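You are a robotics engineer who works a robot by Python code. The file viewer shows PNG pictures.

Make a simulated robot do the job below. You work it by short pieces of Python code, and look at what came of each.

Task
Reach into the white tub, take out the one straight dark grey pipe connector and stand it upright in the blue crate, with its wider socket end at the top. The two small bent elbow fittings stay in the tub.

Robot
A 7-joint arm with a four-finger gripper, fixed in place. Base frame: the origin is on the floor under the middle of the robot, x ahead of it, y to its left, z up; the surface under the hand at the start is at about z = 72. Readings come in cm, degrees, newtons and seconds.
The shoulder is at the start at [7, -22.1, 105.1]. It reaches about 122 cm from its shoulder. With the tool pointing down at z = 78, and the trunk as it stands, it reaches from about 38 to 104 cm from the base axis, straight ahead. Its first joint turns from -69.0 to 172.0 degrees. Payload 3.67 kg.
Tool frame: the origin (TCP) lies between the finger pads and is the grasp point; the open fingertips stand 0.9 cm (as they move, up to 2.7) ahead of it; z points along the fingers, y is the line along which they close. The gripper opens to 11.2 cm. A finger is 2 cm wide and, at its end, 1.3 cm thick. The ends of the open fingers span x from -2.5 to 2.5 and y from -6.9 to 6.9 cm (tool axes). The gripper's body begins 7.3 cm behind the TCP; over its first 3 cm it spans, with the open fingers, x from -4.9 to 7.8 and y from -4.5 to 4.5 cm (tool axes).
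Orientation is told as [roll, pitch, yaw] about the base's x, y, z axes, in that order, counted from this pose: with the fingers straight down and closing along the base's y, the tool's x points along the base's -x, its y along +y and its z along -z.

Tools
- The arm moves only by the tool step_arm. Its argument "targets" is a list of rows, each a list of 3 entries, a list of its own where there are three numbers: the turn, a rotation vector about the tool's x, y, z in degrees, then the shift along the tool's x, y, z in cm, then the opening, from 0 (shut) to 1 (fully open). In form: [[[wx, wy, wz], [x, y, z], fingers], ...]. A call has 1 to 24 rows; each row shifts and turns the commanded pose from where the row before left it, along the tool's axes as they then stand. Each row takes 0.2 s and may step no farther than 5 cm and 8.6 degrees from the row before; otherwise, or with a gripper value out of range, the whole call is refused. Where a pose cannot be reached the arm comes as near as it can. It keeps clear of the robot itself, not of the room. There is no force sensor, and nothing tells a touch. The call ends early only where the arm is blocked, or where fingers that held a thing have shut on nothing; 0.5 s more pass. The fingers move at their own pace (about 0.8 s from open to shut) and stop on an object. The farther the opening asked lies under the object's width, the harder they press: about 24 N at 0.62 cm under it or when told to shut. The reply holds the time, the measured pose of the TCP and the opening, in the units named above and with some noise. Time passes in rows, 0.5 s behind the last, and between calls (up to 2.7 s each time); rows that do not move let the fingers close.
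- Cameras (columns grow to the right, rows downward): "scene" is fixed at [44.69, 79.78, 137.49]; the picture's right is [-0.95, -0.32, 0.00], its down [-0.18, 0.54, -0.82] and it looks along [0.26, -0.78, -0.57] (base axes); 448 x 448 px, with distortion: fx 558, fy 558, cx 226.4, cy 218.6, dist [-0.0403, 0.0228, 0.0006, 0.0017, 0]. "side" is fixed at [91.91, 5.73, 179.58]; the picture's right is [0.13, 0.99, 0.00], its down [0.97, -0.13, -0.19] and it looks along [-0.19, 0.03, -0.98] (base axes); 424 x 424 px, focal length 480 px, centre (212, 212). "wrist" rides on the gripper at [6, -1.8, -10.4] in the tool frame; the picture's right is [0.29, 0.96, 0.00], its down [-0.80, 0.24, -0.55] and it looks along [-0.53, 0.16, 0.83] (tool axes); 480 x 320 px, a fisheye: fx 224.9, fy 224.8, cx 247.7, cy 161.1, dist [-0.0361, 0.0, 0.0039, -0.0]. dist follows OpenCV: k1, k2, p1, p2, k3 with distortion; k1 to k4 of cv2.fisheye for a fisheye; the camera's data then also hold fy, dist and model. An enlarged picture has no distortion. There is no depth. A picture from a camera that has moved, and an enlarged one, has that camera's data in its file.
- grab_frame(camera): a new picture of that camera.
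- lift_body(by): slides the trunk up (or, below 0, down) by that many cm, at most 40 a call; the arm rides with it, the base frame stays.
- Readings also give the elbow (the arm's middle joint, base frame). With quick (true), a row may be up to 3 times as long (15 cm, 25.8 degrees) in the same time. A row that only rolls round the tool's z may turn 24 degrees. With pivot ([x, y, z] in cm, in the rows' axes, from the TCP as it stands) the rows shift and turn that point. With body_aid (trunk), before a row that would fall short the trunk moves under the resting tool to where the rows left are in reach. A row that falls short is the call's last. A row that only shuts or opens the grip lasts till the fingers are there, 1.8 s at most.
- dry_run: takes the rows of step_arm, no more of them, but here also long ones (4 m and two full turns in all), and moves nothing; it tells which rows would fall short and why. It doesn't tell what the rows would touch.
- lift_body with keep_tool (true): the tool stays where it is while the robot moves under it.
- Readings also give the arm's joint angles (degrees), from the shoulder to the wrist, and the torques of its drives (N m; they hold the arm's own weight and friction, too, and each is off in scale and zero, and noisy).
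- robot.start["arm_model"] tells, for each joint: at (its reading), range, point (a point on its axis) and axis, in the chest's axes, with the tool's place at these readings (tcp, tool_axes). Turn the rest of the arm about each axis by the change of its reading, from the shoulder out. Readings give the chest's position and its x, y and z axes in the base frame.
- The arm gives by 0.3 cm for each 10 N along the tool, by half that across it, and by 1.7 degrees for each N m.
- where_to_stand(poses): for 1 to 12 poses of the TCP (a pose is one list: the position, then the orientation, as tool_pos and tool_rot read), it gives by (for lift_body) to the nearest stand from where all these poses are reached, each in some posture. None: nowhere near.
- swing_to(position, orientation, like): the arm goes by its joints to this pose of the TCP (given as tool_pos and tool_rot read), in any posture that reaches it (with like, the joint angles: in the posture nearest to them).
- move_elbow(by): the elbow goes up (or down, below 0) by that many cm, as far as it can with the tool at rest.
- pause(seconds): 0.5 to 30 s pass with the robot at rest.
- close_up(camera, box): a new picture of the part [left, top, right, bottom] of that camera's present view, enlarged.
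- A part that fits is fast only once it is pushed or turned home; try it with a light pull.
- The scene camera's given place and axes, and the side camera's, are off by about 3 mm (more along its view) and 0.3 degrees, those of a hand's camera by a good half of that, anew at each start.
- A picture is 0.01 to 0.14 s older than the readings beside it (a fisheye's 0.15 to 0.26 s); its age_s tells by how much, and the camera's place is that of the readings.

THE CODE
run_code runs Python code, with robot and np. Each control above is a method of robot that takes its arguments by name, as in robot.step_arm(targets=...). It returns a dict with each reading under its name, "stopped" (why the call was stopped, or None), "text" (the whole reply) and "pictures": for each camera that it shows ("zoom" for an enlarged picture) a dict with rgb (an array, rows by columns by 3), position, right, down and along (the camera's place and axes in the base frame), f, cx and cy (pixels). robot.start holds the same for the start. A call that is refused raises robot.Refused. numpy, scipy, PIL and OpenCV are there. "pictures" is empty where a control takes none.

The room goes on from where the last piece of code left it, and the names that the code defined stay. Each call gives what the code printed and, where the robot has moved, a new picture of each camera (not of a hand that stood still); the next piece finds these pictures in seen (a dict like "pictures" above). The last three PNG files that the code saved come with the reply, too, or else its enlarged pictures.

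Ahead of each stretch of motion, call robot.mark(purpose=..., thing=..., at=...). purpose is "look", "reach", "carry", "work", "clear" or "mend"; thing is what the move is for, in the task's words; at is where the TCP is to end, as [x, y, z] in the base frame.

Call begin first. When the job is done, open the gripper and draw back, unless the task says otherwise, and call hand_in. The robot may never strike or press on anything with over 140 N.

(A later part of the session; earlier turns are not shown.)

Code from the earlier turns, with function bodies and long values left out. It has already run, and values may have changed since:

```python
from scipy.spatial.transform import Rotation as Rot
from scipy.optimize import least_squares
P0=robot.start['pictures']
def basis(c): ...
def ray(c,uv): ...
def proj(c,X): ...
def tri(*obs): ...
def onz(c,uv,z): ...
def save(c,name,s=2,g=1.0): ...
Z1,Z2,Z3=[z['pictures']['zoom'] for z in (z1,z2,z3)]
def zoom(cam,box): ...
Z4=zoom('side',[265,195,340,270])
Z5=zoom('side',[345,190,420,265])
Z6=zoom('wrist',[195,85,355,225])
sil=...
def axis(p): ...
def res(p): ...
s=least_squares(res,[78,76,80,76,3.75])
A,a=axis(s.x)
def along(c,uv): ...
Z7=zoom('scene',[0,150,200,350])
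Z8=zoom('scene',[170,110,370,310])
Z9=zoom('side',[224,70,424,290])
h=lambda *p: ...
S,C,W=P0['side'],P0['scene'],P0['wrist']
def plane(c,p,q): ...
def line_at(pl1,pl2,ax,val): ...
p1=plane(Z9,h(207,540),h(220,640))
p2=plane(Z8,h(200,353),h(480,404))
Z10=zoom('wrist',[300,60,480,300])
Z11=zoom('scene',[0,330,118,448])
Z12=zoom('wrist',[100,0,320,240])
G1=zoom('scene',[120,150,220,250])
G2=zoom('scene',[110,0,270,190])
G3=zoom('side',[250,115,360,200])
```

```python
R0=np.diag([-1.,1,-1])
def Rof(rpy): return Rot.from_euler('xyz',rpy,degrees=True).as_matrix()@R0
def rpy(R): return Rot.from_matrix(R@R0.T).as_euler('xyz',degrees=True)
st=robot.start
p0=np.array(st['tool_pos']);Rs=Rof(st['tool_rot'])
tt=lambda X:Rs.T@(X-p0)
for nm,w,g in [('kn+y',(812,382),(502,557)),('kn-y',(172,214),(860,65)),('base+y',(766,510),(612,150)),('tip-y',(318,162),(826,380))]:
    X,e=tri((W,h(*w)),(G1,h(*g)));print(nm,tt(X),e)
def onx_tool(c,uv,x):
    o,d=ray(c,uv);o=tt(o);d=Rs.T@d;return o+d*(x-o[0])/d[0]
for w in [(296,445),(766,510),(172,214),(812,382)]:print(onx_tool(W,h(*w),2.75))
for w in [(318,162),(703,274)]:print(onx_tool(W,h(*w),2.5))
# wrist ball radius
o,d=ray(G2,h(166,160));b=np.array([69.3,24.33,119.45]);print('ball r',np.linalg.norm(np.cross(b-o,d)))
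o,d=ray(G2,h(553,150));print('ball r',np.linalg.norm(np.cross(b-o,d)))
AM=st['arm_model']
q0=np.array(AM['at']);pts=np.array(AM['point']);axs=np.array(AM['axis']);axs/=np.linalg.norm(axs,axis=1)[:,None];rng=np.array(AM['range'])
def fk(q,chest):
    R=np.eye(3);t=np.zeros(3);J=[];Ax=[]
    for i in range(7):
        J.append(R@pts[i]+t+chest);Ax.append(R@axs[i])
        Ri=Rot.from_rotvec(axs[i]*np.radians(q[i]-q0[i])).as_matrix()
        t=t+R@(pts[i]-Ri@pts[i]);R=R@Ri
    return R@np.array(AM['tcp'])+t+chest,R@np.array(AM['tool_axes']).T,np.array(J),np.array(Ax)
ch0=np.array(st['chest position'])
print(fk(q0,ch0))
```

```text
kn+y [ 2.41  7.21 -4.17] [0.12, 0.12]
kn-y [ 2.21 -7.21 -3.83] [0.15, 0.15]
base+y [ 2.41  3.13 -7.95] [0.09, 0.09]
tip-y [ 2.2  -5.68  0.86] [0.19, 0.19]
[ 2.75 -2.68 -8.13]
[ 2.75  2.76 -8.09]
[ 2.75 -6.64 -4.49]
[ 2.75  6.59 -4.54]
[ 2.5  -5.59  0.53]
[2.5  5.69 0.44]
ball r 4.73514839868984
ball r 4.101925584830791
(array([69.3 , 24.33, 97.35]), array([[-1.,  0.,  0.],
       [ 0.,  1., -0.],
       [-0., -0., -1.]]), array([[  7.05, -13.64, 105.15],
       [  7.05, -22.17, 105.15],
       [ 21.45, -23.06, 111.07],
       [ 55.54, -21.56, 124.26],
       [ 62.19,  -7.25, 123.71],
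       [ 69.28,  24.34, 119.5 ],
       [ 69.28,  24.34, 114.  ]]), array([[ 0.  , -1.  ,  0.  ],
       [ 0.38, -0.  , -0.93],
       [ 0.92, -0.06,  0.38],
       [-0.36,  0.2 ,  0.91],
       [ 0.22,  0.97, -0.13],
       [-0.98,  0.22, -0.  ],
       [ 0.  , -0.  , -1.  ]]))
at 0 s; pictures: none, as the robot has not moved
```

```python
def tipz(w): return 0.9+np.sqrt(5.66**2-(4.1-(11.2-w)/2)**2)-3.9
def rrect(px,py,hx,hy,r):
    qx=np.abs(px)-hx+r;qy=np.abs(py)-hy+r
    return np.hypot(np.maximum(qx,0),np.maximum(qy,0))+np.minimum(np.maximum(qx,qy),0)-r
def d_tub(X):
    X=np.atleast_2d(X);z=X[:,2];u=np.clip((z-73)/22,0,1.05)
    s=rrect(X[:,0]-69.4,X[:,1]-48,13.35+2.2*u,25.9+2.9*u,2+2.5*u)
    lat=np.maximum(-s,s-3.3);ver=z-96.1
    d=np.hypot(np.maximum(lat,0),np.maximum(ver,0))+np.minimum(np.maximum(lat,ver),0)
    return np.where(s<0,np.minimum(d,z-72.9),d)
CC=np.array([74.4,-11.9]);cu=np.array([0.895,0.445]);cu/=np.linalg.norm(cu);cv=np.array([-cu[1],cu[0]])
def d_crate(X):
    X=np.atleast_2d(X);z=X[:,2];p=X[:,:2]-CC
    s=rrect(p@cu,p@cv,18.3,13.3,0.5);lat=np.maximum(-s,s-1.7);ver=z-84.0
    d=np.hypot(np.maximum(lat,0),np.maximum(ver,0))+np.minimum(np.maximum(lat,ver),0)
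    return np.where(s<0,np.minimum(d,z-72.6),d)
def boxpts(x,y,z,n=4):
    return np.array(np.meshgrid(np.linspace(*x,n),np.linspace(*y,n),np.linspace(*z,n))).reshape(3,-1).T
BODY=np.r_[boxpts((-3.1,3.1),(-4.5,4.5),(-14,-7.3)),boxpts((-4.9,-3),(-2,2),(-13,-8.5),3),boxpts((4.5,8.8),(-4,0.2),(-13.8,-9),3)]
def fingerpts(w):
    t=tipz(w);return np.concatenate([np.r_[boxpts((-2.5,2.5),(s*w/2,s*(w/2+1.3)),(t-4,t),3),boxpts((-2.8,2.8),(s*(w/2+.6),s*(w/2+2.15)),(t-5.5,t-4.5),2)] for s in (1,-1)])
def armsph(q,chest):
    p,R,J,Ax=fk(q,chest);w=J[5]
    c=[w,w+R[:,2]*4,w+R[:,2]*7]+[w-Ax[4]*k for k in np.arange(3,48,3)]+[J[3]]
    r=[4.6,4.1,3.7]+[4.4 if k<25 else 5.3 for k in np.arange(3,48,3)]+[7]
    return np.array(c),np.array(r),p,R
def clear(q,chest,w,fn):
    c,r,p,R=armsph(q,chest)
    return (fn(c)-r).min(),fn(p+BODY@R.T).min(),fn(p+fingerpts(w)@R.T).min()
def swivel(J):
    s,e,w=J[1],J[3],J[5];n=(w-s)/np.linalg.norm(w-s);up=np.array([0,0,1.])-n*n[2];up/=np.linalg.norm(up);rt=np.cross(n,up)
    return np.degrees(np.arctan2((e-s)@rt,(e-s)@up))
def ik(p,R,chest,sw,qi):
    def f(q):
        pp,RR,J,_=fk(q,chest)
        return np.r_[pp-p,Rot.from_matrix(RR@R.T).as_rotvec()*30,(swivel(J)-sw)*0.2]
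    s=least_squares(f,qi,method='lm');return s.x,np.abs(s.fun).max()
print('start swivel',swivel(fk(q0,ch0)[2]))
def grasp(yg,phi,psi,cam,d=0.7):
    G=A+a*(yg-25)/a[1]
    t0=np.array([np.sin(np.radians(phi)),0,-np.cos(np.radians(phi))]);t0-=a*(t0@a);t0/=np.linalg.norm(t0)
    t=t0*np.cos(np.radians(psi))+a*np.sin(np.radians(psi))
    x=cam*(a-t*(a@t));x/=np.linalg.norm(x);y=np.cross(t,x)
    return G-t*(tipz(7.5)-d),np.c_[x,y,t]
for psi,yg in ((0,29),(8,30),(15,32)):
  p,R=grasp(yg,42,psi,1)
  for hh in (0,15,30):
    qi=q0.copy();qi[6]=-10
    for sw in (65,45,25,5):
        ch=ch0+[0,0,hh];q,e=ik(p,R,ch,sw,qi);qi=q
        print(psi,hh,sw,q.round(0),round(e,2),'in' if ((q>rng[:,0])&(q<rng[:,1])).all() else 'OUT',np.array(clear(q,ch,7.5,d_tub)),fk(q,ch)[2][[3,5]].round(0).tolist())
```

```text
start swivel 67.75903837482385
0 0 65 [100.  -5.  67.  88.  58.  74.  15.] 0.0 in [-1.04  3.82  0.24] [[58.0, -14.0, 113.0], [63.0, 30.0, 95.0]]
0 0 45 [112. -12.  54.  88.  70.  61.  22.] 0.0 in [1.13 3.82 0.24] [[55.0, -9.0, 122.0], [63.0, 30.0, 95.0]]
0 0 25 [122. -21.  41.  88.  81.  47.  26.] 0.0 in [3.06 3.82 0.24] [[49.0, -2.0, 128.0], [63.0, 30.0, 95.0]]
0 0 5 [131. -31.  30.  88.  94.  33.  27.] 0.0 OUT [3.42 3.82 0.24] [[42.0, 7.0, 131.0], [63.0, 30.0, 95.0]]
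0 15 65 [90. -8. 59. 81. 50. 69. 20.] 0.0 in [0.1  3.82 0.24] [[58.0, -11.0, 119.0], [63.0, 30.0, 95.0]]
0 15 45 [100. -16.  46.  81.  61.  58.  29.] 0.0 in [2.15 3.82 0.24] [[56.0, -5.0, 127.0], [63.0, 30.0, 95.0]]
0 15 25 [109. -26.  33.  81.  71.  46.  35.] 0.0 OUT [4.01 3.82 0.24] [[52.0, 2.0, 132.0], [63.0, 30.0, 95.0]]
0 15 5 [116. -37.  21.  81.  82.  33.  40.] 0.0 OUT [4.   3.82 0.24] [[45.0, 10.0, 135.0], [63.0, 30.0, 95.0]]
0 30 65 [ 79. -13.  52.  69.  43.  63.  23.] 0.0 in [1.11 3.82 0.24] [[56.0, -8.0, 123.0], [63.0, 30.0, 95.0]]
0 30 45 [ 87. -20.  38.  69.  55.  54.  32.] 0.0 in [2.94 3.82 0.24] [[55.0, -2.0, 130.0], [63.0, 30.0, 95.0]]
0 30 25 [ 93. -30.  23.  69.  66.  44.  40.] 0.0 OUT [4.4  3.82 0.24] [[52.0, 5.0, 134.0], [63.0, 30.0, 95.0]]
0 30 5 [ 97. -40.   9.  69.  77.  33.  46.] 0.0 OUT [4.2  3.82 0.24] [[47.0, 12.0, 136.0], [63.0, 30.0, 95.0]]
8 0 65 [101.  -3.  66.  90.  55.  66.  16.] 0.0 in [-2.22  3.37  0.12] [[58.0, -16.0, 113.0], [63.0, 28.0, 95.0]]
8 0 45 [112. -10.  53.  90.  64.  54.  24.] 0.0 in [-0.1   3.37  0.12] [[55.0, -11.0, 122.0], [63.0, 28.0, 95.0]]
8 0 25 [123. -19.  41.  90.  73.  40.  32.] 0.0 in [1.43 3.37 0.12] [[49.0, -3.0, 129.0], [63.0, 28.0, 95.0]]
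8 0 5 [131. -30.  30.  90.  82.  26.  38.] 0.0 OUT [2.61 3.37 0.12] [[42.0, 5.0, 132.0], [63.0, 28.0, 95.0]]
8 15 65 [91. -6. 59. 84. 45. 62. 22.] 0.0 in [-1.16  3.37  0.12] [[58.0, -14.0, 119.0], [63.0, 28.0, 95.0]]
8 15 45 [101. -14.  46.  84.  54.  51.  33.] 0.0 in [0.75 3.37 0.12] [[56.0, -7.0, 127.0], [63.0, 28.0, 95.0]]
8 15 25 [109. -24.  33.  84.  61.  39.  43.] 0.0 OUT [2.07 3.37 0.12] [[52.0, 1.0, 133.0], [63.0, 28.0, 95.0]]
8 15 5 [116. -35.  21.  84.  66.  27.  54.] 0.0 OUT [3.21 3.37 0.12] [[46.0, 9.0, 135.0], [63.0, 28.0, 95.0]]
8 30 65 [ 79. -10.  52.  72.  38.  56.  26.] 0.0 in [-0.16  3.37  0.12] [[56.0, -10.0, 124.0], [63.0, 28.0, 95.0]]
8 30 45 [ 87. -18.  38.  72.  46.  47.  37.] 0.0 in [1.27 3.37 0.12] [[56.0, -4.0, 130.0], [63.0, 28.0, 95.0]]
8 30 25 [ 94. -28.  24.  72.  54.  38.  49.] 0.0 OUT [2.46 3.37 0.12] [[52.0, 3.0, 135.0], [63.0, 28.0, 95.0]]
8 30 5 [ 97. -39.   9.  72.  60.  28.  61.] 0.0 OUT [3.44 3.37 0.12] [[47.0, 11.0, 137.0], [63.0, 28.0, 95.0]]
15 0 65 [100.  -2.  66.  91.  52.  59.  17.] 0.0 in [-2.63  3.62 -0.16] [[58.0, -17.0, 113.0], [64.0, 27.0, 94.0]]
15 0 45 [112.  -9.  53.  91.  60.  47.  27.] 0.0 in [-0.79  3.62 -0.16] [[55.0, -11.0, 122.0], [64.0, 27.0, 94.0]]
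15 0 25 [122. -18.  40.  91.  65.  34.  38.] 0.0 in [ 0.55  3.62 -0.16] [[50.0, -4.0, 129.0], [64.0, 27.0, 94.0]]
15 0 5 [131. -30.  29.  91.  67.  20.  51.] 0.0 OUT [ 1.74  3.62 -0.16] [[43.0, 5.0, 132.0], [64.0, 27.0, 94.0]]
15 15 65 [90. -5. 59. 84. 42. 55. 24.] 0.0 in [-1.66  3.62 -0.16] [[59.0, -14.0, 119.0], [64.0, 27.0, 94.0]]
15 15 45 [101. -13.  45.  84.  48.  45.  36.] 0.0 in [-0.15  3.62 -0.16] [[57.0, -8.0, 127.0], [64.0, 27.0, 94.0]]
15 15 25 [109. -23.  33.  84.  51.  34.  50.] 0.0 OUT [ 1.18  3.62 -0.16] [[52.0, 0.0, 133.0], [64.0, 27.0, 94.0]]
15 15 5 [116. -35.  20.  84.  50.  24.  69.] 0.0 OUT [ 2.33  3.62 -0.16] [[46.0, 8.0, 135.0], [64.0, 27.0, 94.0]]
15 30 65 [79. -9. 52. 72. 33. 49. 28.] 0.0 in [-0.86  3.62 -0.16] [[57.0, -11.0, 123.0], [64.0, 27.0, 94.0]]
15 30 45 [ 87. -17.  38.  72.  39.  42.  42.] 0.0 in [ 0.37  3.62 -0.16] [[56.0, -5.0, 130.0], [64.0, 27.0, 94.0]]
15 30 25 [ 93. -27.  23.  72.  43.  34.  57.] 0.0 OUT [ 1.57  3.62 -0.16] [[53.0, 3.0, 135.0], [64.0, 27.0, 94.0]]
15 30 5 [ 97. -38.   9.  72.  43.  25.  75.] 0.0 OUT [ 2.57  3.62 -0.16] [[48.0, 10.0, 137.0], [64.0, 27.0, 94.0]]
at 0 s; pictures: none, as the robot has not moved
```

```python
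SP=A+a*18.5   # spigot end centre
LEN=20.8
def place(pg,Rg,xy,az,zf=72.6):
    # pipe frame: u=-a (up), f = approach across the pipe
    u=-a;f=Rg[:,2]-u*(Rg[:,2]@u);f/=np.linalg.norm(f);F=np.c_[f,np.cross(u,f),u]
    T=Rot.from_euler('z',az,degrees=True).as_matrix()@F.T
    return np.r_[xy,zf]+T@(pg-SP),T@Rg
import time
t0=time.time()
for psi,yg in ((0,29),(0,30.5),(5,31)):
  pg,Rg=grasp(yg,42,psi,1)
  for hh in (0,12,25):
    out=[]
    for (uu,vv,da) in [(12,0,0),(12,5,20),(12,6.5,28),(12,-5,-20),(12,-6.5,-28),(12,-3,-15),(12,3,15),(12,-4,0),(12,4,0)]:
        xy=CC+cu*uu+cv*vv;az=26.4+da
        p,R=place(pg,Rg,xy,az);ch=ch0+[0,0,hh]
        for sw in (35,):
            q,e=ik(p,R,ch,sw,np.array([90,30,40,110,150,50,0.]))
            out.append((uu,vv,da,q.round(0).tolist(),round(e,2),np.array(clear(q,ch,9.5,d_crate))))
    print(psi,yg,hh)
    for o in out:print('   ',*o)
print(time.time()-t0)
```

```text
0 29 0
    12 0 0 [120.0, 23.0, 25.0, 115.0, 330.0, 65.0, -24.0] 0.0 [2.74 5.7  6.18]
    12 5 20 [120.0, 25.0, 25.0, 112.0, 305.0, 57.0, -11.0] 0.0 [4.05 5.7  2.63]
    12 6.5 28 [119.0, 25.0, 25.0, 109.0, 294.0, 55.0, -3.0] 0.0 [4.66 5.7  1.51]
    12 -5 -20 [119.0, 20.0, 27.0, 115.0, 352.0, 76.0, -32.0] 0.0 [4.06 5.7  2.64]
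    12 -6.5 -28 [119.0, 19.0, 28.0, 113.0, 360.0, 81.0, -33.0] 0.0 [4.61 5.7  1.52]
    12 -3 -15 [119.0, 21.0, 27.0, 115.0, 347.0, 74.0, -30.0] 0.0 [3.48 5.7  4.46]
    12 3 15 [120.0, 25.0, 24.0, 112.0, 311.0, 58.0, -14.0] 0.0 [3.47 5.7  4.46]
    12 -4 0 [120.0, 26.0, 24.0, 113.0, 326.0, 63.0, -22.0] 0.0 [2.74 4.81 2.42]
    12 4 0 [120.0, 20.0, 27.0, 117.0, 334.0, 68.0, -26.0] 0.0 [2.74 4.79 2.41]
0 29 12
    12 0 0 [107.0, 22.0, 25.0, 108.0, 325.0, 71.0, -24.0] 0.0 [2.74 5.7  6.18]
    12 5 20 [107.0, 23.0, 25.0, 105.0, 301.0, 62.0, -13.0] 0.0 [4.05 5.7  2.63]
    12 6.5 28 [107.0, 24.0, 26.0, 102.0, 291.0, 59.0, -6.0] 0.0 [4.66 5.7  1.51]
    12 -5 -20 [107.0, 18.0, 26.0, 108.0, 346.0, 81.0, -29.0] 0.0 [4.06 5.7  2.64]
    12 -6.5 -28 [106.0, 16.0, 27.0, 107.0, 355.0, 85.0, -30.0] 0.0 [4.61 5.7  1.52]
    12 -3 -15 [107.0, 19.0, 26.0, 109.0, 342.0, 80.0, -29.0] 0.0 [3.48 5.7  4.46]
    12 3 15 [107.0, 24.0, 25.0, 106.0, 307.0, 63.0, -16.0] 0.0 [3.47 5.7  4.46]
    12 -4 0 [107.0, 25.0, 25.0, 106.0, 321.0, 68.0, -22.0] 0.0 [2.74 4.81 2.42]
    12 4 0 [107.0, 18.0, 26.0, 110.0, 328.0, 74.0, -26.0] 0.0 [2.74 4.79 2.41]
0 29 25
    12 0 0 [93.0, 19.0, 26.0, 97.0, 320.0, 74.0, -23.0] 0.0 [2.74 5.7  6.18]
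    12 5 20 [93.0, 21.0, 27.0, 94.0, 297.0, 65.0, -13.0] 0.0 [4.05 5.7  2.63]
    12 6.5 28 [93.0, 21.0, 27.0, 92.0, 287.0, 63.0, -7.0] 0.0 [4.66 5.7  1.51]
    12 -5 -20 [93.0, 16.0, 26.0, 97.0, 342.0, 84.0, -27.0] 0.0 [4.06 5.7  2.64]
    12 -6.5 -28 [93.0, 14.0, 27.0, 96.0, 351.0, 87.0, -27.0] 0.0 [4.61 5.7  1.52]
    12 -3 -15 [93.0, 16.0, 26.0, 98.0, 337.0, 82.0, -26.0] 0.0 [3.48 5.7  4.46]
    12 3 15 [93.0, 21.0, 26.0, 95.0, 302.0, 67.0, -15.0] 0.0 [3.47 5.7  4.46]
    12 -4 0 [93.0, 23.0, 26.0, 95.0, 316.0, 71.0, -21.0] 0.0 [2.74 4.81 2.42]
    12 4 0 [94.0, 16.0, 26.0, 99.0, 323.0, 77.0, -24.0] 0.0 [2.74 4.79 2.41]
0 30.5 0
    12 0 0 [118.0, 23.0, 25.0, 114.0, 329.0, 66.0, -24.0] 0.0 [2.24 4.19 6.16]
    12 5 20 [118.0, 25.0, 25.0, 111.0, 305.0, 57.0, -11.0] 0.0 [3.46 4.19 2.57]
    12 6.5 28 [118.0, 25.0, 25.0, 108.0, 293.0, 55.0, -3.0] 0.0 [4.27 4.19 1.39]
    12 -5 -20 [118.0, 20.0, 27.0, 114.0, 351.0, 77.0, -31.0] 0.0 [3.65 4.19 2.57]
    12 -6.5 -28 [117.0, 18.0, 28.0, 113.0, 359.0, 81.0, -33.0] 0.0 [4.22 4.19 1.39]
    12 -3 -15 [118.0, 20.0, 27.0, 115.0, 346.0, 75.0, -30.0] 0.0 [3.04 4.19 4.42]
    12 3 15 [118.0, 25.0, 24.0, 112.0, 310.0, 59.0, -14.0] 0.0 [2.95 4.19 4.42]
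    12 -4 0 [119.0, 26.0, 24.0, 112.0, 325.0, 63.0, -22.0] 0.0 [2.24 4.19 2.4 ]
    12 4 0 [118.0, 20.0, 27.0, 116.0, 333.0, 69.0, -26.0] 0.0 [2.24 4.19 2.4 ]
0 30.5 12
    12 0 0 [106.0, 21.0, 25.0, 107.0, 324.0, 72.0, -24.0] 0.0 [2.24 4.19 6.16]
    12 5 20 [105.0, 23.0, 25.0, 104.0, 301.0, 62.0, -13.0] 0.0 [3.63 4.19 2.57]
    12 6.5 28 [105.0, 23.0, 26.0, 101.0, 290.0, 60.0, -6.0] 0.0 [4.27 4.19 1.39]
    12 -5 -20 [105.0, 18.0, 26.0, 107.0, 346.0, 82.0, -29.0] 0.0 [3.65 4.19 2.57]
    12 -6.5 -28 [105.0, 16.0, 27.0, 106.0, 354.0, 86.0, -30.0] 0.0 [4.22 4.19 1.39]
    12 -3 -15 [105.0, 18.0, 26.0, 108.0, 341.0, 80.0, -29.0] 0.0 [3.04 4.19 4.42]
    12 3 15 [105.0, 23.0, 25.0, 105.0, 306.0, 64.0, -16.0] 0.0 [3.02 4.19 4.42]
    12 -4 0 [106.0, 25.0, 25.0, 105.0, 321.0, 69.0, -22.0] 0.0 [2.24 4.19 2.4 ]
    12 4 0 [105.0, 18.0, 26.0, 109.0, 328.0, 74.0, -26.0] 0.0 [2.24 4.19 2.4 ]
0 30.5 25
    12 0 0 [92.0, 19.0, 26.0, 96.0, 319.0, 74.0, -23.0] 0.0 [2.24 4.19 6.16]
    12 5 20 [92.0, 21.0, 27.0, 93.0, 297.0, 66.0, -13.0] 0.0 [3.63 4.19 2.57]
    12 6.5 28 [91.0, 21.0, 27.0, 90.0, 287.0, 63.0, -6.0] 0.0 [4.27 4.19 1.39]
    12 -5 -20 [92.0, 16.0, 26.0, 95.0, 341.0, 84.0, -27.0] 0.0 [3.65 4.19 2.57]
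    12 -6.5 -28 [92.0, 14.0, 27.0, 94.0, 350.0, 87.0, -27.0] 0.0 [4.22 4.19 1.39]
    12 -3 -15 [92.0, 16.0, 26.0, 96.0, 336.0, 82.0, -26.0] 0.0 [3.04 4.19 4.42]
    12 3 15 [92.0, 21.0, 27.0, 93.0, 302.0, 67.0, -15.0] 0.0 [3.02 4.19 4.42]
    12 -4 0 [92.0, 22.0, 27.0, 94.0, 316.0, 72.0, -20.0] 0.0 [2.24 4.19 2.4 ]
    12 4 0 [92.0, 16.0, 26.0, 98.0, 323.0, 77.0, -24.0] 0.0 [2.24 4.19 2.4 ]
5 31 0
    12 0 0 [120.0, 23.0, 25.0, 115.0, 332.0, 61.0, -25.0] 0.0 [2.85 4.64 6.25]
    12 5 20 [120.0, 25.0, 25.0, 112.0, 306.0, 52.0, -11.0] 0.0 [4.14 4.64 2.64]
    12 6.5 28 [119.0, 25.0, 25.0, 109.0, 294.0, 50.0, -3.0] 0.0 [4.71 4.64 1.49]
    12 -5 -20 [119.0, 20.0, 27.0, 115.0, 354.0, 72.0, -32.0] 0.0 [4.16 4.64 2.64]
    12 -6.5 -28 [119.0, 19.0, 28.0, 113.0, 363.0, 76.0, -34.0] 0.0 [4.67 4.64 1.5 ]
    12 -3 -15 [119.0, 21.0, 27.0, 115.0, 350.0, 70.0, -31.0] 0.0 [3.59 4.64 4.48]
    12 3 15 [120.0, 25.0, 24.0, 112.0, 312.0, 53.0, -15.0] 0.0 [3.57 4.64 4.48]
    12 -4 0 [120.0, 26.0, 24.0, 113.0, 328.0, 58.0, -23.0] 0.0 [2.85 4.64 2.4 ]
    12 4 0 [120.0, 20.0, 27.0, 117.0, 336.0, 64.0, -27.0] 0.0 [2.85 4.64 2.4 ]
5 31 12
    12 0 0 [107.0, 22.0, 25.0, 108.0, 327.0, 66.0, -25.0] 0.0 [2.85 4.64 6.25]
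    12 5 20 [107.0, 23.0, 25.0, 105.0, 303.0, 57.0, -14.0] 0.0 [4.14 4.64 2.64]
    12 6.5 28 [107.0, 23.0, 26.0, 102.0, 292.0, 54.0, -7.0] 0.0 [4.71 4.64 1.49]
    12 -5 -20 [107.0, 18.0, 27.0, 108.0, 349.0, 77.0, -30.0] 0.0 [4.16 4.64 2.64]
    12 -6.5 -28 [106.0, 16.0, 27.0, 107.0, 358.0, 81.0, -31.0] 0.0 [4.67 4.64 1.5 ]
    12 -3 -15 [107.0, 19.0, 26.0, 109.0, 344.0, 75.0, -29.0] 0.0 [3.59 4.64 4.48]
    12 3 15 [107.0, 24.0, 25.0, 106.0, 308.0, 58.0, -17.0] 0.0 [3.57 4.64 4.48]
    12 -4 0 [107.0, 25.0, 25.0, 106.0, 323.0, 63.0, -23.0] 0.0 [2.85 4.64 2.4 ]
    12 4 0 [107.0, 18.0, 26.0, 110.0, 331.0, 69.0, -27.0] 0.0 [2.85 4.64 2.4 ]
5 31 25
    12 0 0 [94.0, 19.0, 26.0, 97.0, 322.0, 70.0, -23.0] 0.0 [2.85 4.64 6.25]
    12 5 20 [93.0, 21.0, 27.0, 94.0, 299.0, 60.0, -13.0] 0.0 [4.14 4.64 2.64]
    12 6.5 28 [93.0, 21.0, 27.0, 92.0, 288.0, 58.0, -7.0] 0.0 [4.71 4.64 1.49]
    12 -5 -20 [93.0, 16.0, 26.0, 97.0, 344.0, 79.0, -27.0] 0.0 [4.16 4.64 2.64]
    12 -6.5 -28 [93.0, 14.0, 27.0, 96.0, 353.0, 83.0, -28.0] 0.0 [4.67 4.64 1.5 ]
    12 -3 -15 [93.0, 16.0, 26.0, 98.0, 339.0, 78.0, -27.0] 0.0 [3.59 4.64 4.48]
    12 3 15 [93.0, 21.0, 26.0, 95.0, 304.0, 62.0, -16.0] 0.0 [3.57 4.64 4.48]
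    12 -4 0 [93.0, 23.0, 26.0, 95.0, 318.0, 67.0, -21.0] 0.0 [2.85 4.64 2.4 ]
    12 4 0 [94.0, 16.0, 26.0, 99.0, 326.0, 72.0, -25.0] 0.0 [2.85 4.64 2.4 ]
1.3265933990478516
at 0 s; pictures: none, as the robot has not moved
```

```python
YG,PHI,PSI=30.9,41,1.5
pg,Rg=grasp(YG,PHI,PSI,1,0.7)
print(pg,rpy(Rg))
for (pp,ph,sw) in [([72,31,97],25,35),([73,31,100],30,35),([73,31,94],25,35),([73,31,90],28,35)]:
    _,R1=grasp(YG,ph,0,1)
    qi=q0.copy();qi[6]=-10
    q1,e=ik(np.array(pp,float),R1,ch0,sw,qi);print(pp,ph,q1,e,fk(q1,ch0)[2][3])
    for s_ in (0,.03,.06,.1,.2,.3,.5,.7,.85,1):
        q=q0+(q1-q0)*s_;p,R,J,_=fk(q,ch0)
        print('  ',s_,p,rpy(R),np.array(clear(q,ch0,11.2,d_tub)))
```

```text
[77.99 30.93 78.24] [ 41.    -0.52 -90.88]
[72, 31, 97] 25 [131.   -11.34  57.53  85.45 111.74  59.69  -3.25] 2.842170943040401e-14 [ 46.34  -8.91 136.73]
   0 [69.3  24.33 97.35] [-0.01 -0.05 -0.02] [13.53  8.58  0.35]
   0.03 [69.29 24.66 97.31] [-0.07 -0.77 -2.8 ] [13.6   8.57  0.28]
   0.06 [69.28 24.99 97.27] [-0.05 -1.5  -5.58] [13.68  8.57  0.2 ]
   0.1 [69.28 25.41 97.21] [ 0.08 -2.47 -9.28] [13.78  8.62  0.09]
   0.2 [69.32 26.4  97.07] [  0.97  -4.81 -18.55] [14.03  8.7   0.16]
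   0.3 [69.42 27.29 96.94] [  2.63  -6.89 -27.88] [14.28  8.74  0.94]
   0.5 [69.83 28.79 96.73] [  7.94  -9.49 -46.74] [14.75  8.91  3.01]
   0.7 [70.5  29.92 96.67] [ 14.92  -9.05 -65.52] [15.14  9.36  5.36]
   0.85 [71.18 30.55 96.76] [ 20.28  -6.35 -79.09] [15.34  9.98  7.21]
   1 [72. 31. 97.] [ 25.01  -1.66 -91.87] [15.15 10.84  6.99]
[73, 31, 100] 30 [132.41 -10.8   58.64  85.69 107.13  60.67  -1.06] 1.277237469396207e-14 [ 45.6   -9.36 137.81]
   0 [69.3  24.33 97.35] [-0.01 -0.05 -0.02] [13.53  8.58  0.35]
   0.03 [69.34 24.65 97.38] [-0.08 -0.94 -2.84] [13.67  8.63  0.35]
   0.06 [69.38 24.95 97.42] [-0.06 -1.84 -5.66] [13.81  8.7   0.34]
   0.1 [69.45 25.35 97.47] [ 0.11 -3.04 -9.41] [14.    8.82  0.32]
   0.2 [69.64 26.29 97.6 ] [  1.22  -5.91 -18.8 ] [14.46  9.18  0.71]
   0.3 [69.89 27.15 97.75] [  3.29  -8.42 -28.26] [14.91  9.48  1.09]
   0.5 [70.54 28.62 98.14] [  9.85 -11.46 -47.41] [15.74  9.99  3.01]
   0.7 [71.4  29.79 98.71] [ 18.28 -10.7  -66.33] [16.49 10.64  5.45]
   0.85 [72.15 30.47 99.28] [ 24.59  -7.31 -79.67] [16.93 11.33  7.44]
   1 [ 73.  31. 100.] [ 30.01  -1.66 -91.87] [16.96 12.24  8.55]
[73, 31, 94] 25 [128.92 -12.18  55.95  84.86 110.18  58.07  -2.43] 2.1316282072803006e-14 [ 47.37  -8.24 135.1 ]
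   0 [69.3  24.33 97.35] [-0.01 -0.05 -0.02] [13.53  8.58  0.35]
   0.03 [69.31 24.68 97.2 ] [-0.08 -0.77 -2.83] [13.51  8.46  0.17]
   0.06 [69.33 25.01 97.05] [-0.07 -1.49 -5.63] [13.49  8.37 -0.01]
   0.1 [69.36 25.45 96.85] [ 0.05 -2.46 -9.36] [13.46  8.29 -0.15]
   0.2 [69.48 26.46 96.37] [  0.92  -4.81 -18.7 ] [13.43  8.04 -0.02]
   0.3 [69.68 27.36 95.9 ] [  2.58  -6.89 -28.08] [13.43  7.81  0.88]
   0.5 [70.28 28.87 95.07] [  7.9   -9.51 -46.99] [13.45  7.6   2.89]
   0.7 [71.17 29.99 94.43] [ 14.91  -9.07 -65.74] [13.46  7.93  5.14]
   0.85 [72.01 30.59 94.13] [ 20.29  -6.36 -79.22] [13.45  8.62  5.94]
   1 [73. 31. 94.] [ 25.01  -1.66 -91.87] [13.41  8.89  5.34]
[73, 31, 90] 28 [126.81 -13.21  54.58  86.9  103.22  56.     3.82] 1.2789769243681803e-13 [ 48.29  -7.39 133.39]
   0 [69.3  24.33 97.35] [-0.01 -0.05 -0.02] [13.53  8.58  0.35]
   0.03 [69.32 24.69 97.07] [-0.12 -0.91 -2.92] [13.39  8.33  0.04]
   0.06 [69.35 25.04 96.79] [-0.14 -1.77 -5.8 ] [13.26  8.12 -0.27]
   0.1 [69.4  25.49 96.42] [-0.03 -2.93 -9.64] [13.09  7.88 -0.45]
   0.2 [69.56 26.54 95.51] [  0.96  -5.73 -19.2 ] [12.73  7.29 -0.05]
   0.3 [69.78 27.47 94.63] [  2.91  -8.19 -28.76] [12.41  6.75  0.83]
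   0.5 [70.41 28.99 93.  ] [  9.19 -11.14 -47.95] [11.91  6.2   2.68]
   0.7 [71.28 30.09 91.59] [ 17.2  -10.35 -66.7 ] [11.48  6.8   4.88]
   0.85 [72.08 30.65 90.7 ] [ 23.09  -7.05 -79.85] [11.13  7.09  5.66]
   1 [73. 31. 90.] [ 28.01  -1.66 -91.87] [10.48  7.45  5.09]
at 0 s; pictures: none, as the robot has not moved
```

```python
from scipy.spatial.transform import Slerp
cmd={'p':np.array([69.31,24.32,97.28]),'R':R0.copy()}
LOG=[]
def mkrows(poses):
    p,R=cmd['p'],cmd['R'];rows=[]
    for pn,Rn,g in poses:
        rows.append([np.degrees(Rot.from_matrix(R.T@Rn).as_rotvec()).tolist(),(R.T@(pn-p)).tolist(),float(g)]);p,R=pn,Rn
    return rows
def report(r):
    global last
    last=r;LOG.append(r);print(r['text'],r['stopped'])
    q=np.array(r['joint angles']);ch=np.array(r['chest position']);p,R,J,_=fk(q,ch)
    print('cmd',cmd['p'],rpy(cmd['R']),'fk',p,rpy(R),'swivel',round(swivel(J),1))
    print('clear tub',np.array(clear(q,ch,r['gripper_width'],d_tub)),'crate',np.array(clear(q,ch,r['gripper_width'],d_crate)))
def go(poses):
    r=robot.step_arm(targets=mkrows(poses));cmd['p'],cmd['R']=poses[-1][0].copy(),poses[-1][1].copy();report(r);return r
def slerp(Ra,Rb,s): return Ra@Rot.from_rotvec(Rot.from_matrix(Ra.T@Rb).as_rotvec()*s).as_matrix()
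def bez(P,s):
    P=[np.array(x,float) for x in P]
    while len(P)>1:P=[(1-s)*x+s*y for x,y in zip(P,P[1:])]
    return P[0]
_,R1=grasp(YG,24,PSI,1)
N=14;poses=[]
ws=np.r_[0.15,0.5,np.ones(N-3),0.6];ws=np.cumsum(ws)/ws.sum()
for i in range(N):
    s_=(i+1)/N
    poses.append((bez([cmd['p'],[69.6,31,99.5],[71.5,30.8,97],[73,30.8,92]],s_),slerp(R0,R1,ws[i]),1-0.2*s_))
for p,R,g in poses:
    print(p,rpy(R),round(d_tub(p+fingerpts(11.2)@R.T).min(),2),round(d_tub(p+BODY@R.T).min(),2))
for sw in (60,70,85):
    q,e=ik(p,R,ch0,sw,np.array([112,3,78,84,100,80,0.]));print(q,clear(q,ch0,9,d_tub))
rows=mkrows(poses);print(max(np.linalg.norm(r[0]) for r in rows))
print(robot.dry_run(targets=rows)['text'])
```

```text
[69.4  25.65 97.68] [ 0.23 -0.23 -1.1 ] 0.64 9.1
[69.53 26.78 97.95] [ 1.02 -0.98 -4.77] 1.09 9.56
[69.7  27.74 98.08] [  2.74  -2.32 -12.15] 1.68 9.77
[69.91 28.53 98.08] [  4.62  -3.42 -19.57] 2.3 9.83
[70.15 29.17 97.95] [  6.63  -4.27 -27.03] 2.93 9.75
[70.41 29.67 97.71] [  8.73  -4.86 -34.52] 3.59 9.56
[70.7  30.07 97.35] [ 10.9   -5.16 -42.04] 4.21 9.29
[71.01 30.35 96.88] [ 13.09  -5.18 -49.56] 4.76 8.97
[71.33 30.55 96.3 ] [ 15.26  -4.91 -57.08] 5.04 8.65
[71.66 30.68 95.62] [ 17.37  -4.37 -64.58] 5.61 8.39
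[72.   30.76 94.85] [ 19.39  -3.55 -72.04] 5.85 8.24
[72.34 30.79 93.98] [ 21.29  -2.48 -79.47] 5.6 8.24
[72.67 30.8  93.03] [ 23.04  -1.17 -86.85] 5.44 7.85
[73.  30.8 92. ] [ 24.    -0.29 -91.26] 5.12 7.57
[113.28  -4.59  71.8   85.75  90.67  72.62   1.37] (np.float64(11.723109156334068), np.float64(7.565060247061259), np.float64(5.636174121690095))
[106.94  -2.93  78.96  85.75  83.66  79.66   1.02] (np.float64(11.72308489697102), np.float64(7.565060247061285), np.float64(5.636174121690081))
[97.18 -1.98 89.9  85.75 73.19 90.01 -1.11] (np.float64(11.69469432912141), np.float64(7.565060247061303), np.float64(5.636174121690084))
7.642756238874603
every row is in reach
at 0 s; pictures: scene, wrist, side
```

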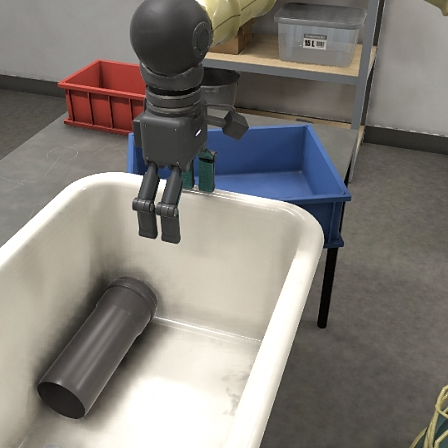

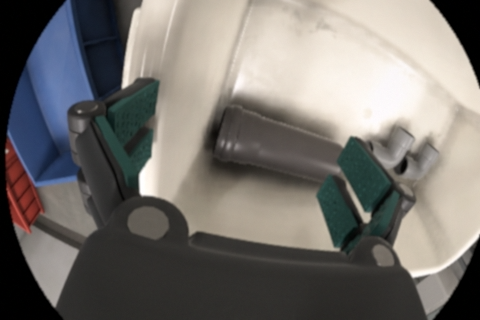

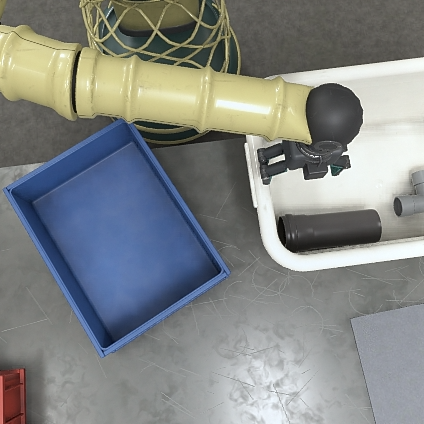

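```python
poses=[(p,R,1-0.2*max(0,i-2)/(N-3)) for i,(p,R,g) in enumerate(poses)]
robot.mark(purpose='reach',thing='straight dark grey pipe connector',at=pg.round(1).tolist())
r=go(poses)
```

```text
t: 3.3
tool_pos: [72.89, 30.82, 92.05]
tool_rot: [24.1, -0.4, -91.4]
gripper_width: 8.98
joint angles: [121.8, -8.3, 62.1, 85.7, 101.0, 62.9, 0.5]
joint torques: [41.98, 12.98, 14.5, -9.7, -0.59, 0.08, -0.16]
elbow: [51.34, -11.12, 130.4]
joints allow a turn about the tool's z of: [170.0, -170.0]
trunk travel left (down, up): [-49.9, 34.1]
chest position: [0.05, 0.03, 105.26]
chest axes: [[1.0, 0.0, -0.0001], [0.0, 1.0, 0.0001], [0.0001, -0.0001, 1.0]] None
cmd [73.  30.8 92. ] [ 24.    -0.29 -91.26] fk [72.96 30.91 92.11] [ 24.1   -0.36 -91.43] swivel 45.9
clear tub [11.9   7.73  5.68] crate [31.05 26.42 21.28]
at 3 s; pictures: scene, wrist, side
```

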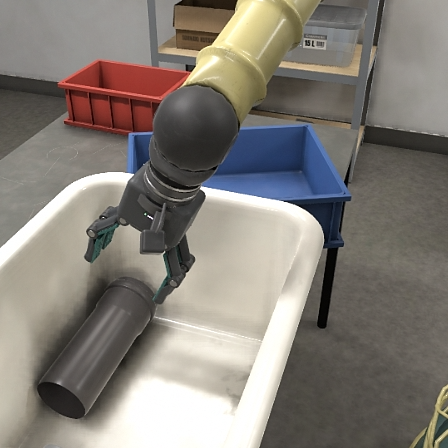

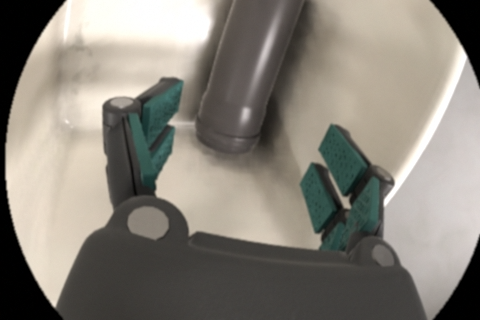

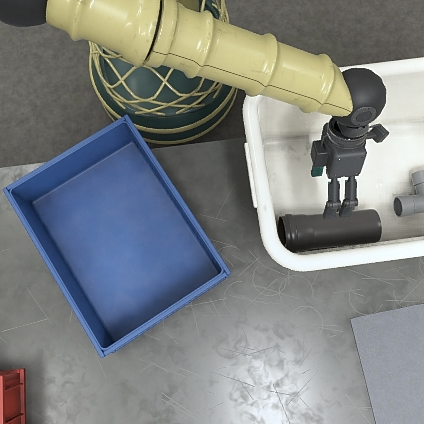

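```python
r1=r;c1=dict(cmd)
H1=zoom('wrist',[160,0,330,170]);H2=zoom('scene',[75,195,205,325]);H3=zoom('side',[305,165,380,240])
print({k:v for k,v in H1.items() if k!='rgb'})
save(H1,'a.png',2,1);save(H2,'b.png',2,0.7);save(H3,'c.png',2,0.6)
```

```text
{'position': array([ 67.11,  37.04, 100.74]), 'right': array([0.88, 0.27, 0.39]), 'down': array([-0.03, -0.79,  0.61]), 'along': array([ 0.47, -0.55, -0.69]), 'f': 470.6, 'cx': 248.7, 'cy': 458.6, 'age_s': 0.222}
at 3 s; pictures: a.png, b.png, c.png
```

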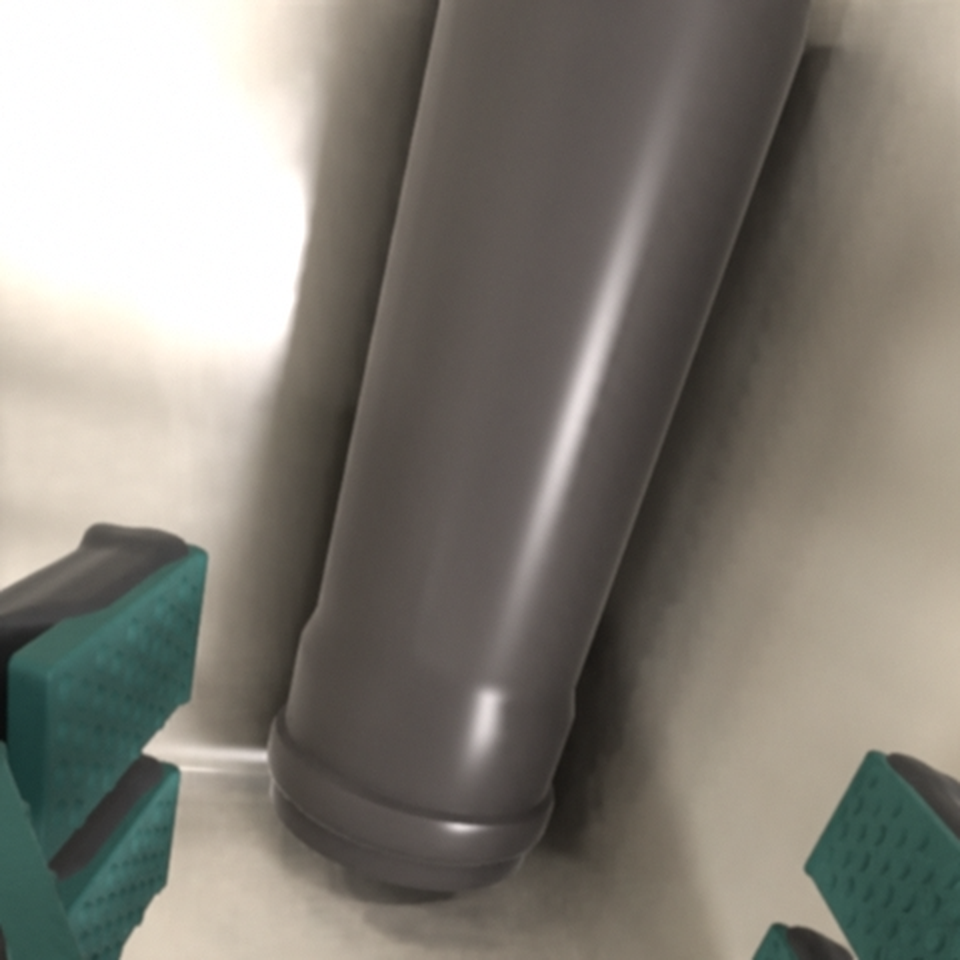

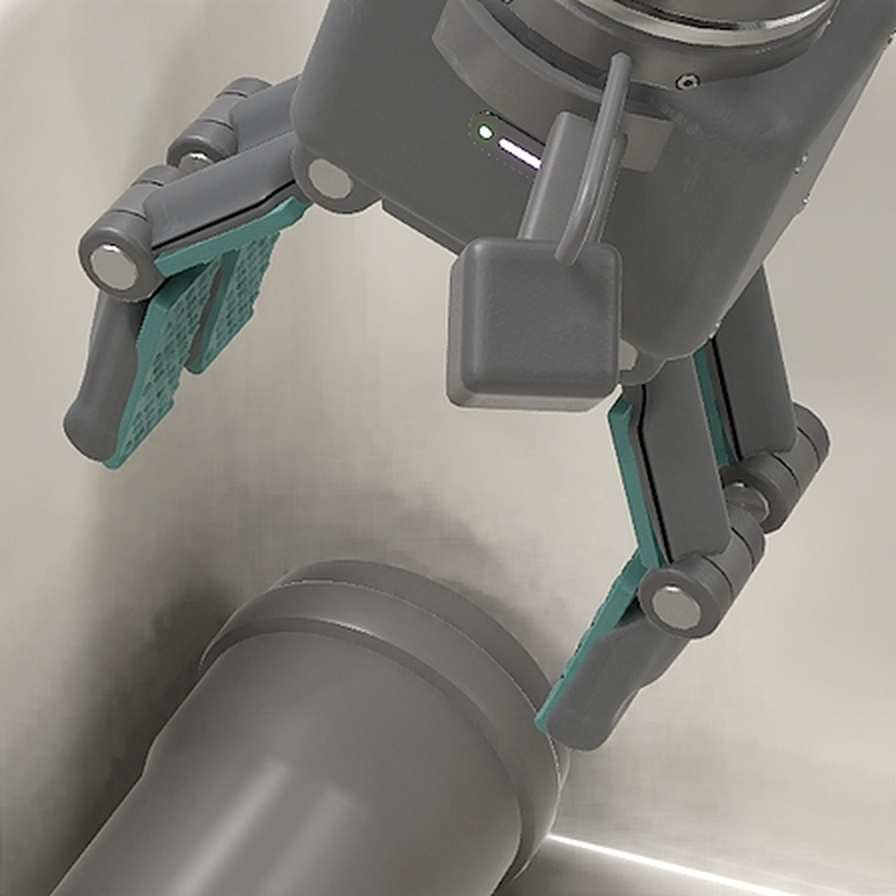

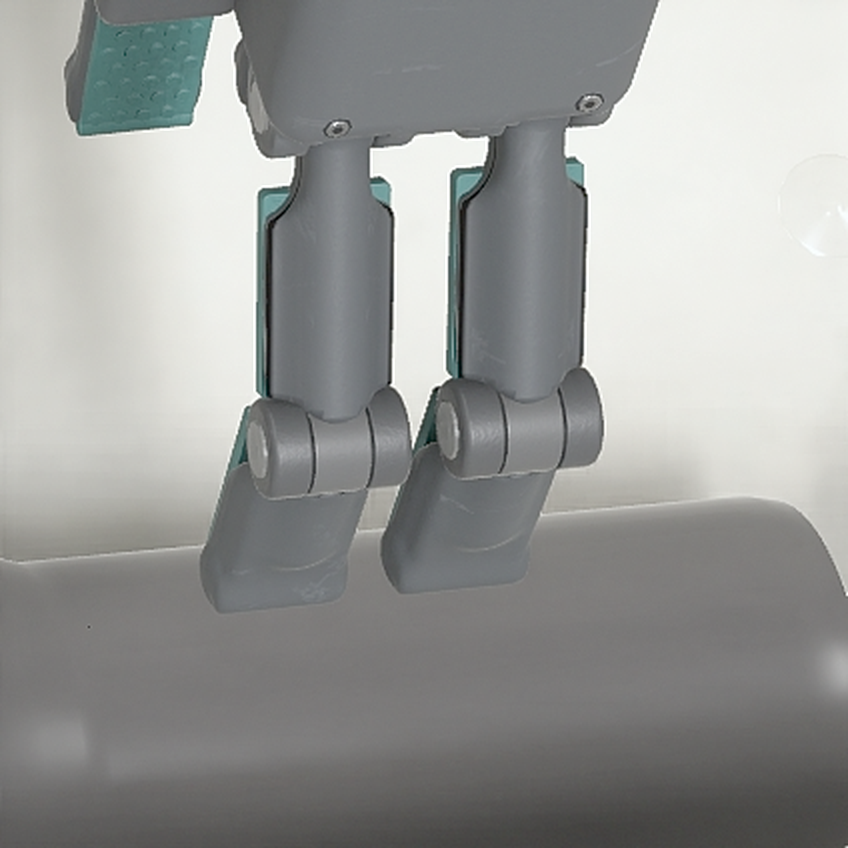

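```python
PO={0:(np.array([69.31,24.32,97.3]),Rof([0.05,0,0]),11.19),1:(np.array([72.96,30.83,92.04]),Rof([24.08,-0.35,-91.38]),8.97)}
def camtool(c,r):
    R=Rof(r['tool_rot']);return (basis(c)@R)
Bw=(camtool(W,st)+camtool(H1,r1))/2;u_,_,v_=np.linalg.svd(Bw);Bw=u_@v_
cw=(PO[0][1].T@(W['position']-PO[0][0])+PO[1][1].T@(H1['position']-PO[1][0]))/2;print(cw,Bw)
cw=np.array([6,-1.8,-10.4])
OB=[]
def add(cam,c,k,lst):
    for nm,sx,sy,uv in lst:OB.append((cam,c,k,nm,sx,sy,np.array(uv)/2.))
add('w',W,0,[('b',1,-1,(296,445)),('b',1,1,(766,510)),('k',1,-1,(172,214)),('k',1,1,(812,382)),('t',1,-1,(318,162)),('t',1,1,(703,274))])
add('c',G1,0,[('k',1,1,(502,557)),('k',1,-1,(860,65)),('b',1,1,(612,150)),('t',1,-1,(826,380)),('s',1,1,(516,121)),('s',-1,1,(246,74))])
add('s',G3,0,[('k',-1,-1,(123,586)),('k',-1,1,(750,507)),('t',-1,1,(637,567)),('t',-1,-1,(152,628))])
add('w',H1,1,[('t',1,-1,(206,551)),('i',1,-1,(190,700)),('i',-1,-1,(180,769)),('t',-1,-1,(167,884)),('t',1,1,(870,753)),('i',1,1,(805,868)),('i',-1,1,(773,925))])
add('c',H2,1,[('k',1,1,(115,266)),('k',1,-1,(677,607)),('b',1,1,(330,179)),('t',1,1,(119,468)),('t',1,-1,(536,726)),('i',-1,1,(205,373))])
add('s',H3,1,[('k',-1,1,(259,447)),('b',-1,1,(258,105)),('s',-1,1,(338,129)),('s',1,1,(590,103)),('t',-1,-1,(79,135)),('i',-1,-1,(192,125))])
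SI=[('s',c,0,uv) for c,uv in sil[:8]]+[('w',c,0,uv) for c,uv in sil[8:12]]+[('w',H1,1,h(*p)) for p in [(438,5),(322,595),(800,60),(578,675)]]+[('c',Z11,0,h(*p)) for p in [(600,0),(320,368),(895,266),(680,595)]]+[('c',Z7,0,h(*p)) for p in [(425,712),(612,837)]]
def camadj(x,cam,c,k):
    i='wcs'.index(cam);dp=x[i*6:i*6+3];dR=Rot.from_rotvec(np.radians(x[i*6+3:i*6+6])).as_matrix()
    if cam=='w':
        p,R,w=pose(x,k);B=Bw@R.T;o=p+R@cw
    else:B=basis(c);o=np.array(c['position'])
    return o+B.T@dp,dR@B
def pose(x,k):
    p,R,w=PO[k];e=x[35+6*k:41+6*k];return p+e[:3],R@Rot.from_rotvec(np.radians(e[3:])).as_matrix(),w
def cray(c,uv): return basis(c)@ray(c,uv)[1]
def feat(g,nm,sx,sy,w):
    xb,yb,zb,xk,dk,L,lt,xt,xi,xs,ys,zs=g;zk=zb+np.sqrt(L*L-(w/2+dk-yb)**2)
    return np.array({'b':(sx*xb,sy*yb,zb),'k':(sx*xk,sy*(w/2+dk),zk),'t':(sx*xt,sy*w/2,zk+lt),'i':(sx*xi,sy*w/2,zk+lt),'s':(sx*xs,ys,zs)}[nm])
def bundle():
    D=[cray(o[1],o[6]) for o in OB];E=[cray(o[1],o[3]) for o in SI]
    def f(x):
        r=[];g=x[18:30];Aa,aa=axis(x[30:34])
        for (cam,c,k,nm,sx,sy,uv),d in zip(OB,D):
            o,B=camadj(x,cam,c,k);p,R,w=pose(x,k);X=B@(p+R@feat(g,nm,sx,sy,w)-o)
            r+=list(np.cross(X,d)/0.05)
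        for (cam,c,k,uv),d in zip(SI,E):
            o,B=camadj(x,cam,c,k);n=np.cross(aa,B.T@d);n/=np.linalg.norm(n);r.append((abs((o-Aa)@n)-x[34])/0.03)
        r+=list(x[:18]/np.r_[.17,.17,.25,.17,.17,.17,[.3,.3,.45,.3,.3,.3]*2])
        r+=list(x[35:]/np.tile([.06,.06,.06,.1,.1,.1],len(PO)))
        r.append((feat(g,'t',1,1,11.2)[2]-0.87)/0.05)
        return np.array(r)
    x0=np.r_[np.zeros(18),2.6,3,-8,2.6,1.4,5.66,5,2.4,.5,2.3,4,-9,78.8,77.3,79.4,76.7,3.75,np.zeros(6*len(PO))]
    s=least_squares(f,x0,loss='soft_l1');sd=np.sqrt(np.diag(np.linalg.inv(s.jac.T@s.jac)))
    print('cams',s.x[:18].reshape(3,6));print('grip',s.x[18:30]);print('pipe',s.x[30:35],sd[30:35]);print('poses',s.x[35:]);print('rms',np.sqrt((s.fun**2).mean()),np.abs(s.fun).max())
    print('tips',[(w,round(feat(s.x[18:30],'t',1,1,w)[2],2)) for w in (11.2,9,8.4,7.5,3)])
    return s
sb=bundle()
```

```text
[  6.01  -1.87 -10.42] [[ 0.29  0.96  0.  ]
 [-0.8   0.24 -0.55]
 [-0.53  0.16  0.83]]
cams [[-0.07 -0.18  0.16  0.15  0.06  0.15]
 [ 0.19  0.07  0.75 -0.02 -0.16  0.15]
 [ 0.06 -0.12  0.56 -0.03  0.03  0.01]]
grip [ 2.64  2.79 -7.69  2.6   1.28  5.55  4.8   2.47  0.53  1.88  4.07 -8.62]
pipe [78.58 77.2  79.21 76.64  3.7 ] [0.08 0.17 0.09 0.19 0.02]
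poses [ 0.01  0.07  0.02 -0.04 -0.05  0.05 -0.   -0.06 -0.01  0.07  0.01 -0.04]
rms 0.5601426896908681 2.113543788584401
tips [(11.2, np.float64(0.85)), (9, np.float64(1.78)), (8.4, np.float64(1.95)), (7.5, np.float64(2.18)), (3, np.float64(2.65))]
at 3 s; pictures: none, as the robot has not moved
```

```python
A,a=axis(sb.x[30:34])
def adj(cam,c,k=0):
    o,B=camadj(sb.x,cam,c,k);d=dict(c);d.update(position=o,right=B[0],down=B[1],along=B[2]);return d
for nm,c,uv in [('sock',adj('s',Z4),(175,234)),('step',adj('s',Z4),(480,222)),('step',adj('s',Z4),(515,612)),('sock',adj('w',Z6),(186,212)),('sock',adj('w',Z6),(112,495)),('step',adj('w',Z6),(385,283)),('step',adj('w',H1,1),(319,606)),('end',adj('c',Z11),(467,530))]:
    print(nm,along(c,np.array(uv)/2))
p1=plane(adj('s',Z9),h(420,772),h(847,717));p2=plane(adj('c',Z7),h(0,440),h(290,175));print(line_at(p1,p2,1,31))
p1=plane(adj('s',S),h(600,143),h(847,116));p2=plane(adj('c',Z8),h(680,630),h(592,895));print(line_at(p1,p2,1,31))
p1=plane(adj('s',Z9),h(207,540),h(220,640));p2=plane(adj('c',Z8),h(200,353),h(480,404));print(line_at(p1,p2,0,62))
print(onz(adj('s',Z5),h(847,530),73),onz(adj('s',Z5),h(847,562),94.5),onz(adj('s',Z4),h(72,0),94.5))
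print('crate',tri((adj('s',S),h(246,235)),(adj('c',Z8),h(811,381))),tri((adj('s',S),h(7,379)),(adj('c',Z8),h(627,63))),tri((adj('s',S),h(66,405)),(adj('c',Z8),h(586,277))))
def pre(s_,ph,d=0.7):
    p,R=grasp(YG,ph,PSI,1,d);return p-R[:,2]*s_,R
for s_,ph in ((8,32),(5,37),(3,39.5),(1.5,40.5),(0,41)):
    p,R=pre(s_,ph)
    for sw in (35,40,46,52):
        q,e=ik(p,R,ch0,sw,np.array(r1['joint angles']));print(s_,ph,sw,p,q.round(0),np.array(clear(q,ch0,8.4,d_tub)),fk(q,ch0)[2][3])
```

```text
sock (np.float64(-2.32), np.float64(4.02))
step (np.float64(3.52), np.float64(3.71))
step (np.float64(3.39), np.float64(3.71))
sock (np.float64(-2.34), np.float64(3.91))
sock (np.float64(-2.29), np.float64(4.09))
step (np.float64(3.49), np.float64(3.68))
step (np.float64(3.34), np.float64(3.71))
end (np.float64(18.04), np.float64(0.01))
[87.77 31.   95.21]
[50.54 31.   95.11]
[62.   16.34 95.47]
[82.5  53.71 73.  ] [84.86 43.9  94.5 ] [73.38 19.01 94.5 ]
crate (array([50.18, -7.79, 83.39]), [0.08, 0.08]) (array([ 62.84, -33.32,  83.95]), [0.0, 0.0]) (array([ 63.46, -31.37,  72.81]), [0.09, 0.09])
8 32 35 [73.73 31.04 85.09] [124. -14.  52.  89.  93.  53.  12.] [6.75 6.59 4.59] [ 49.6   -6.53 130.87]
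8 32 40 [73.73 31.04 85.09] [121. -12.  55.  89.  90.  56.  12.] [6.75 6.59 4.59] [ 51.14  -8.15 129.16]
8 32 46 [73.73 31.04 85.09] [117. -10.  59.  89.  86.  61.  12.] [6.75 6.59 4.59] [ 52.83  -9.94 126.86]
8 32 52 [73.73 31.04 85.09] [114.  -8.  63.  89.  82.  65.  11.] [6.75 6.59 4.59] [ 54.35 -11.56 124.31]
5 37 35 [74.86 31.   82.22] [121. -15.  51.  89.  84.  53.  19.] [4.08 6.1  3.37] [ 50.44  -5.56 128.78]
5 37 40 [74.86 31.   82.22] [119. -13.  54.  89.  81.  57.  18.] [4.08 6.1  3.37] [ 51.92  -7.24 127.07]
5 37 46 [74.86 31.   82.22] [115. -11.  57.  89.  77.  61.  17.] [4.08 6.1  3.37] [ 53.54  -9.11 124.77]
5 37 52 [74.86 31.   82.22] [112.  -9.  61.  89.  74.  65.  16.] [4.08 6.1  3.37] [ 54.97 -10.82 122.22]
3 39.5 35 [75.9  30.97 80.5 ] [119. -16.  49.  88.  80.  53.  22.] [3.63 5.81 2.25] [ 51.   -5.  127.3]
3 39.5 40 [75.9  30.97 80.5 ] [117. -14.  52.  88.  77.  57.  21.] [3.63 5.81 2.25] [ 52.43  -6.7  125.6 ]
3 39.5 46 [75.9  30.97 80.5 ] [113. -12.  56.  88.  73.  61.  20.] [3.63 5.81 2.25] [ 53.99  -8.62 123.32]
3 39.5 52 [75.9  30.97 80.5 ] [110. -10.  60.  88.  70.  65.  18.] [3.2  5.81 2.25] [ 55.35 -10.37 120.79]
1.5 40.5 35 [76.82 30.95 79.31] [118. -17.  48.  87.  78.  53.  23.] [3.88 5.61 1.27] [ 51.41  -4.67 126.2 ]
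1.5 40.5 40 [76.82 30.95 79.31] [116. -14.  52.  87.  75.  57.  22.] [3.39 5.61 1.27] [ 52.79  -6.39 124.52]
1.5 40.5 46 [76.82 30.95 79.31] [112. -12.  55.  87.  71.  61.  20.] [2.79 5.61 1.27] [ 54.29  -8.32 122.27]
1.5 40.5 52 [76.82 30.95 79.31] [109. -10.  59.  87.  68.  65.  18.] [2.18 5.61 1.27] [ 55.6  -10.09 119.78]
0 41 35 [77.78 30.92 78.16] [117. -17.  48.  86.  77.  53.  23.] [3.04 5.43 0.14] [ 51.8   -4.4  125.11]
0 41 40 [77.78 30.92 78.16] [114. -15.  51.  86.  74.  56.  22.] [2.56 5.43 0.14] [ 53.14  -6.12 123.46]
0 41 46 [77.78 30.92 78.16] [111. -12.  54.  86.  70.  60.  20.] [1.87 5.43 0.14] [ 54.58  -8.06 121.25]
0 41 52 [77.78 30.92 78.16] [108. -10.  58.  86.  67.  64.  18.] [1.07 5.43 0.14] [ 55.82  -9.84 118.8 ]
at 3 s; pictures: none, as the robot has not moved
```

```python
YG=31.05;SP=A+a*18.05;LEN=20.35
pg,Rg=grasp(YG,PHI,PSI,1,0.8)
p2_,R2=pre(3.0,40,0.8)
N=6;poses=[]
for s_ in (0.14,0.34,0.56,0.76,0.91,1):
    poses.append((bez([cmd['p'],p2_-R2[:,2]*4,p2_],s_),slerp(cmd['R'],R2,s_),0.75))
r2=go(poses);c2=dict(cmd)
J1=zoom('wrist',[130,20,370,260]);J2=zoom('scene',[65,255,195,385]);J3=zoom('side',[285,180,365,260])
save(J1,'a.png',2,1);save(J2,'b.png',2,0.7);save(J3,'c.png',2,0.6)
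```

```text
t: 5.0
tool_pos: [75.85, 30.95, 80.41]
tool_rot: [39.9, -0.3, -90.9]
gripper_width: 8.35
joint angles: [116.8, -14.4, 52.2, 88.2, 76.0, 56.9, 21.8]
joint torques: [42.21, 11.99, 12.13, -8.64, -0.92, 0.33, -0.12]
elbow: [52.56, -6.5, 125.88]
joints allow a turn about the tool's z of: [210.0, -120.0]
trunk travel left (down, up): [-49.9, 34.1]
chest position: [0.07, 0.01, 105.22]
chest axes: [[1.0, 0.0, -0.0003], [0.0, 1.0, 0.0003], [0.0003, -0.0003, 1.0]] None
cmd [75.94 31.12 80.4 ] [ 40.    -0.47 -90.84] fk [75.94 31.18 80.51] [ 40.16  -0.28 -91.03] swivel 39.8
clear tub [3.45 6.01 2.25] crate [24.91 20.85 19.16]
at 5 s; pictures: scene, wrist, side, a.png, b.png, c.png
```

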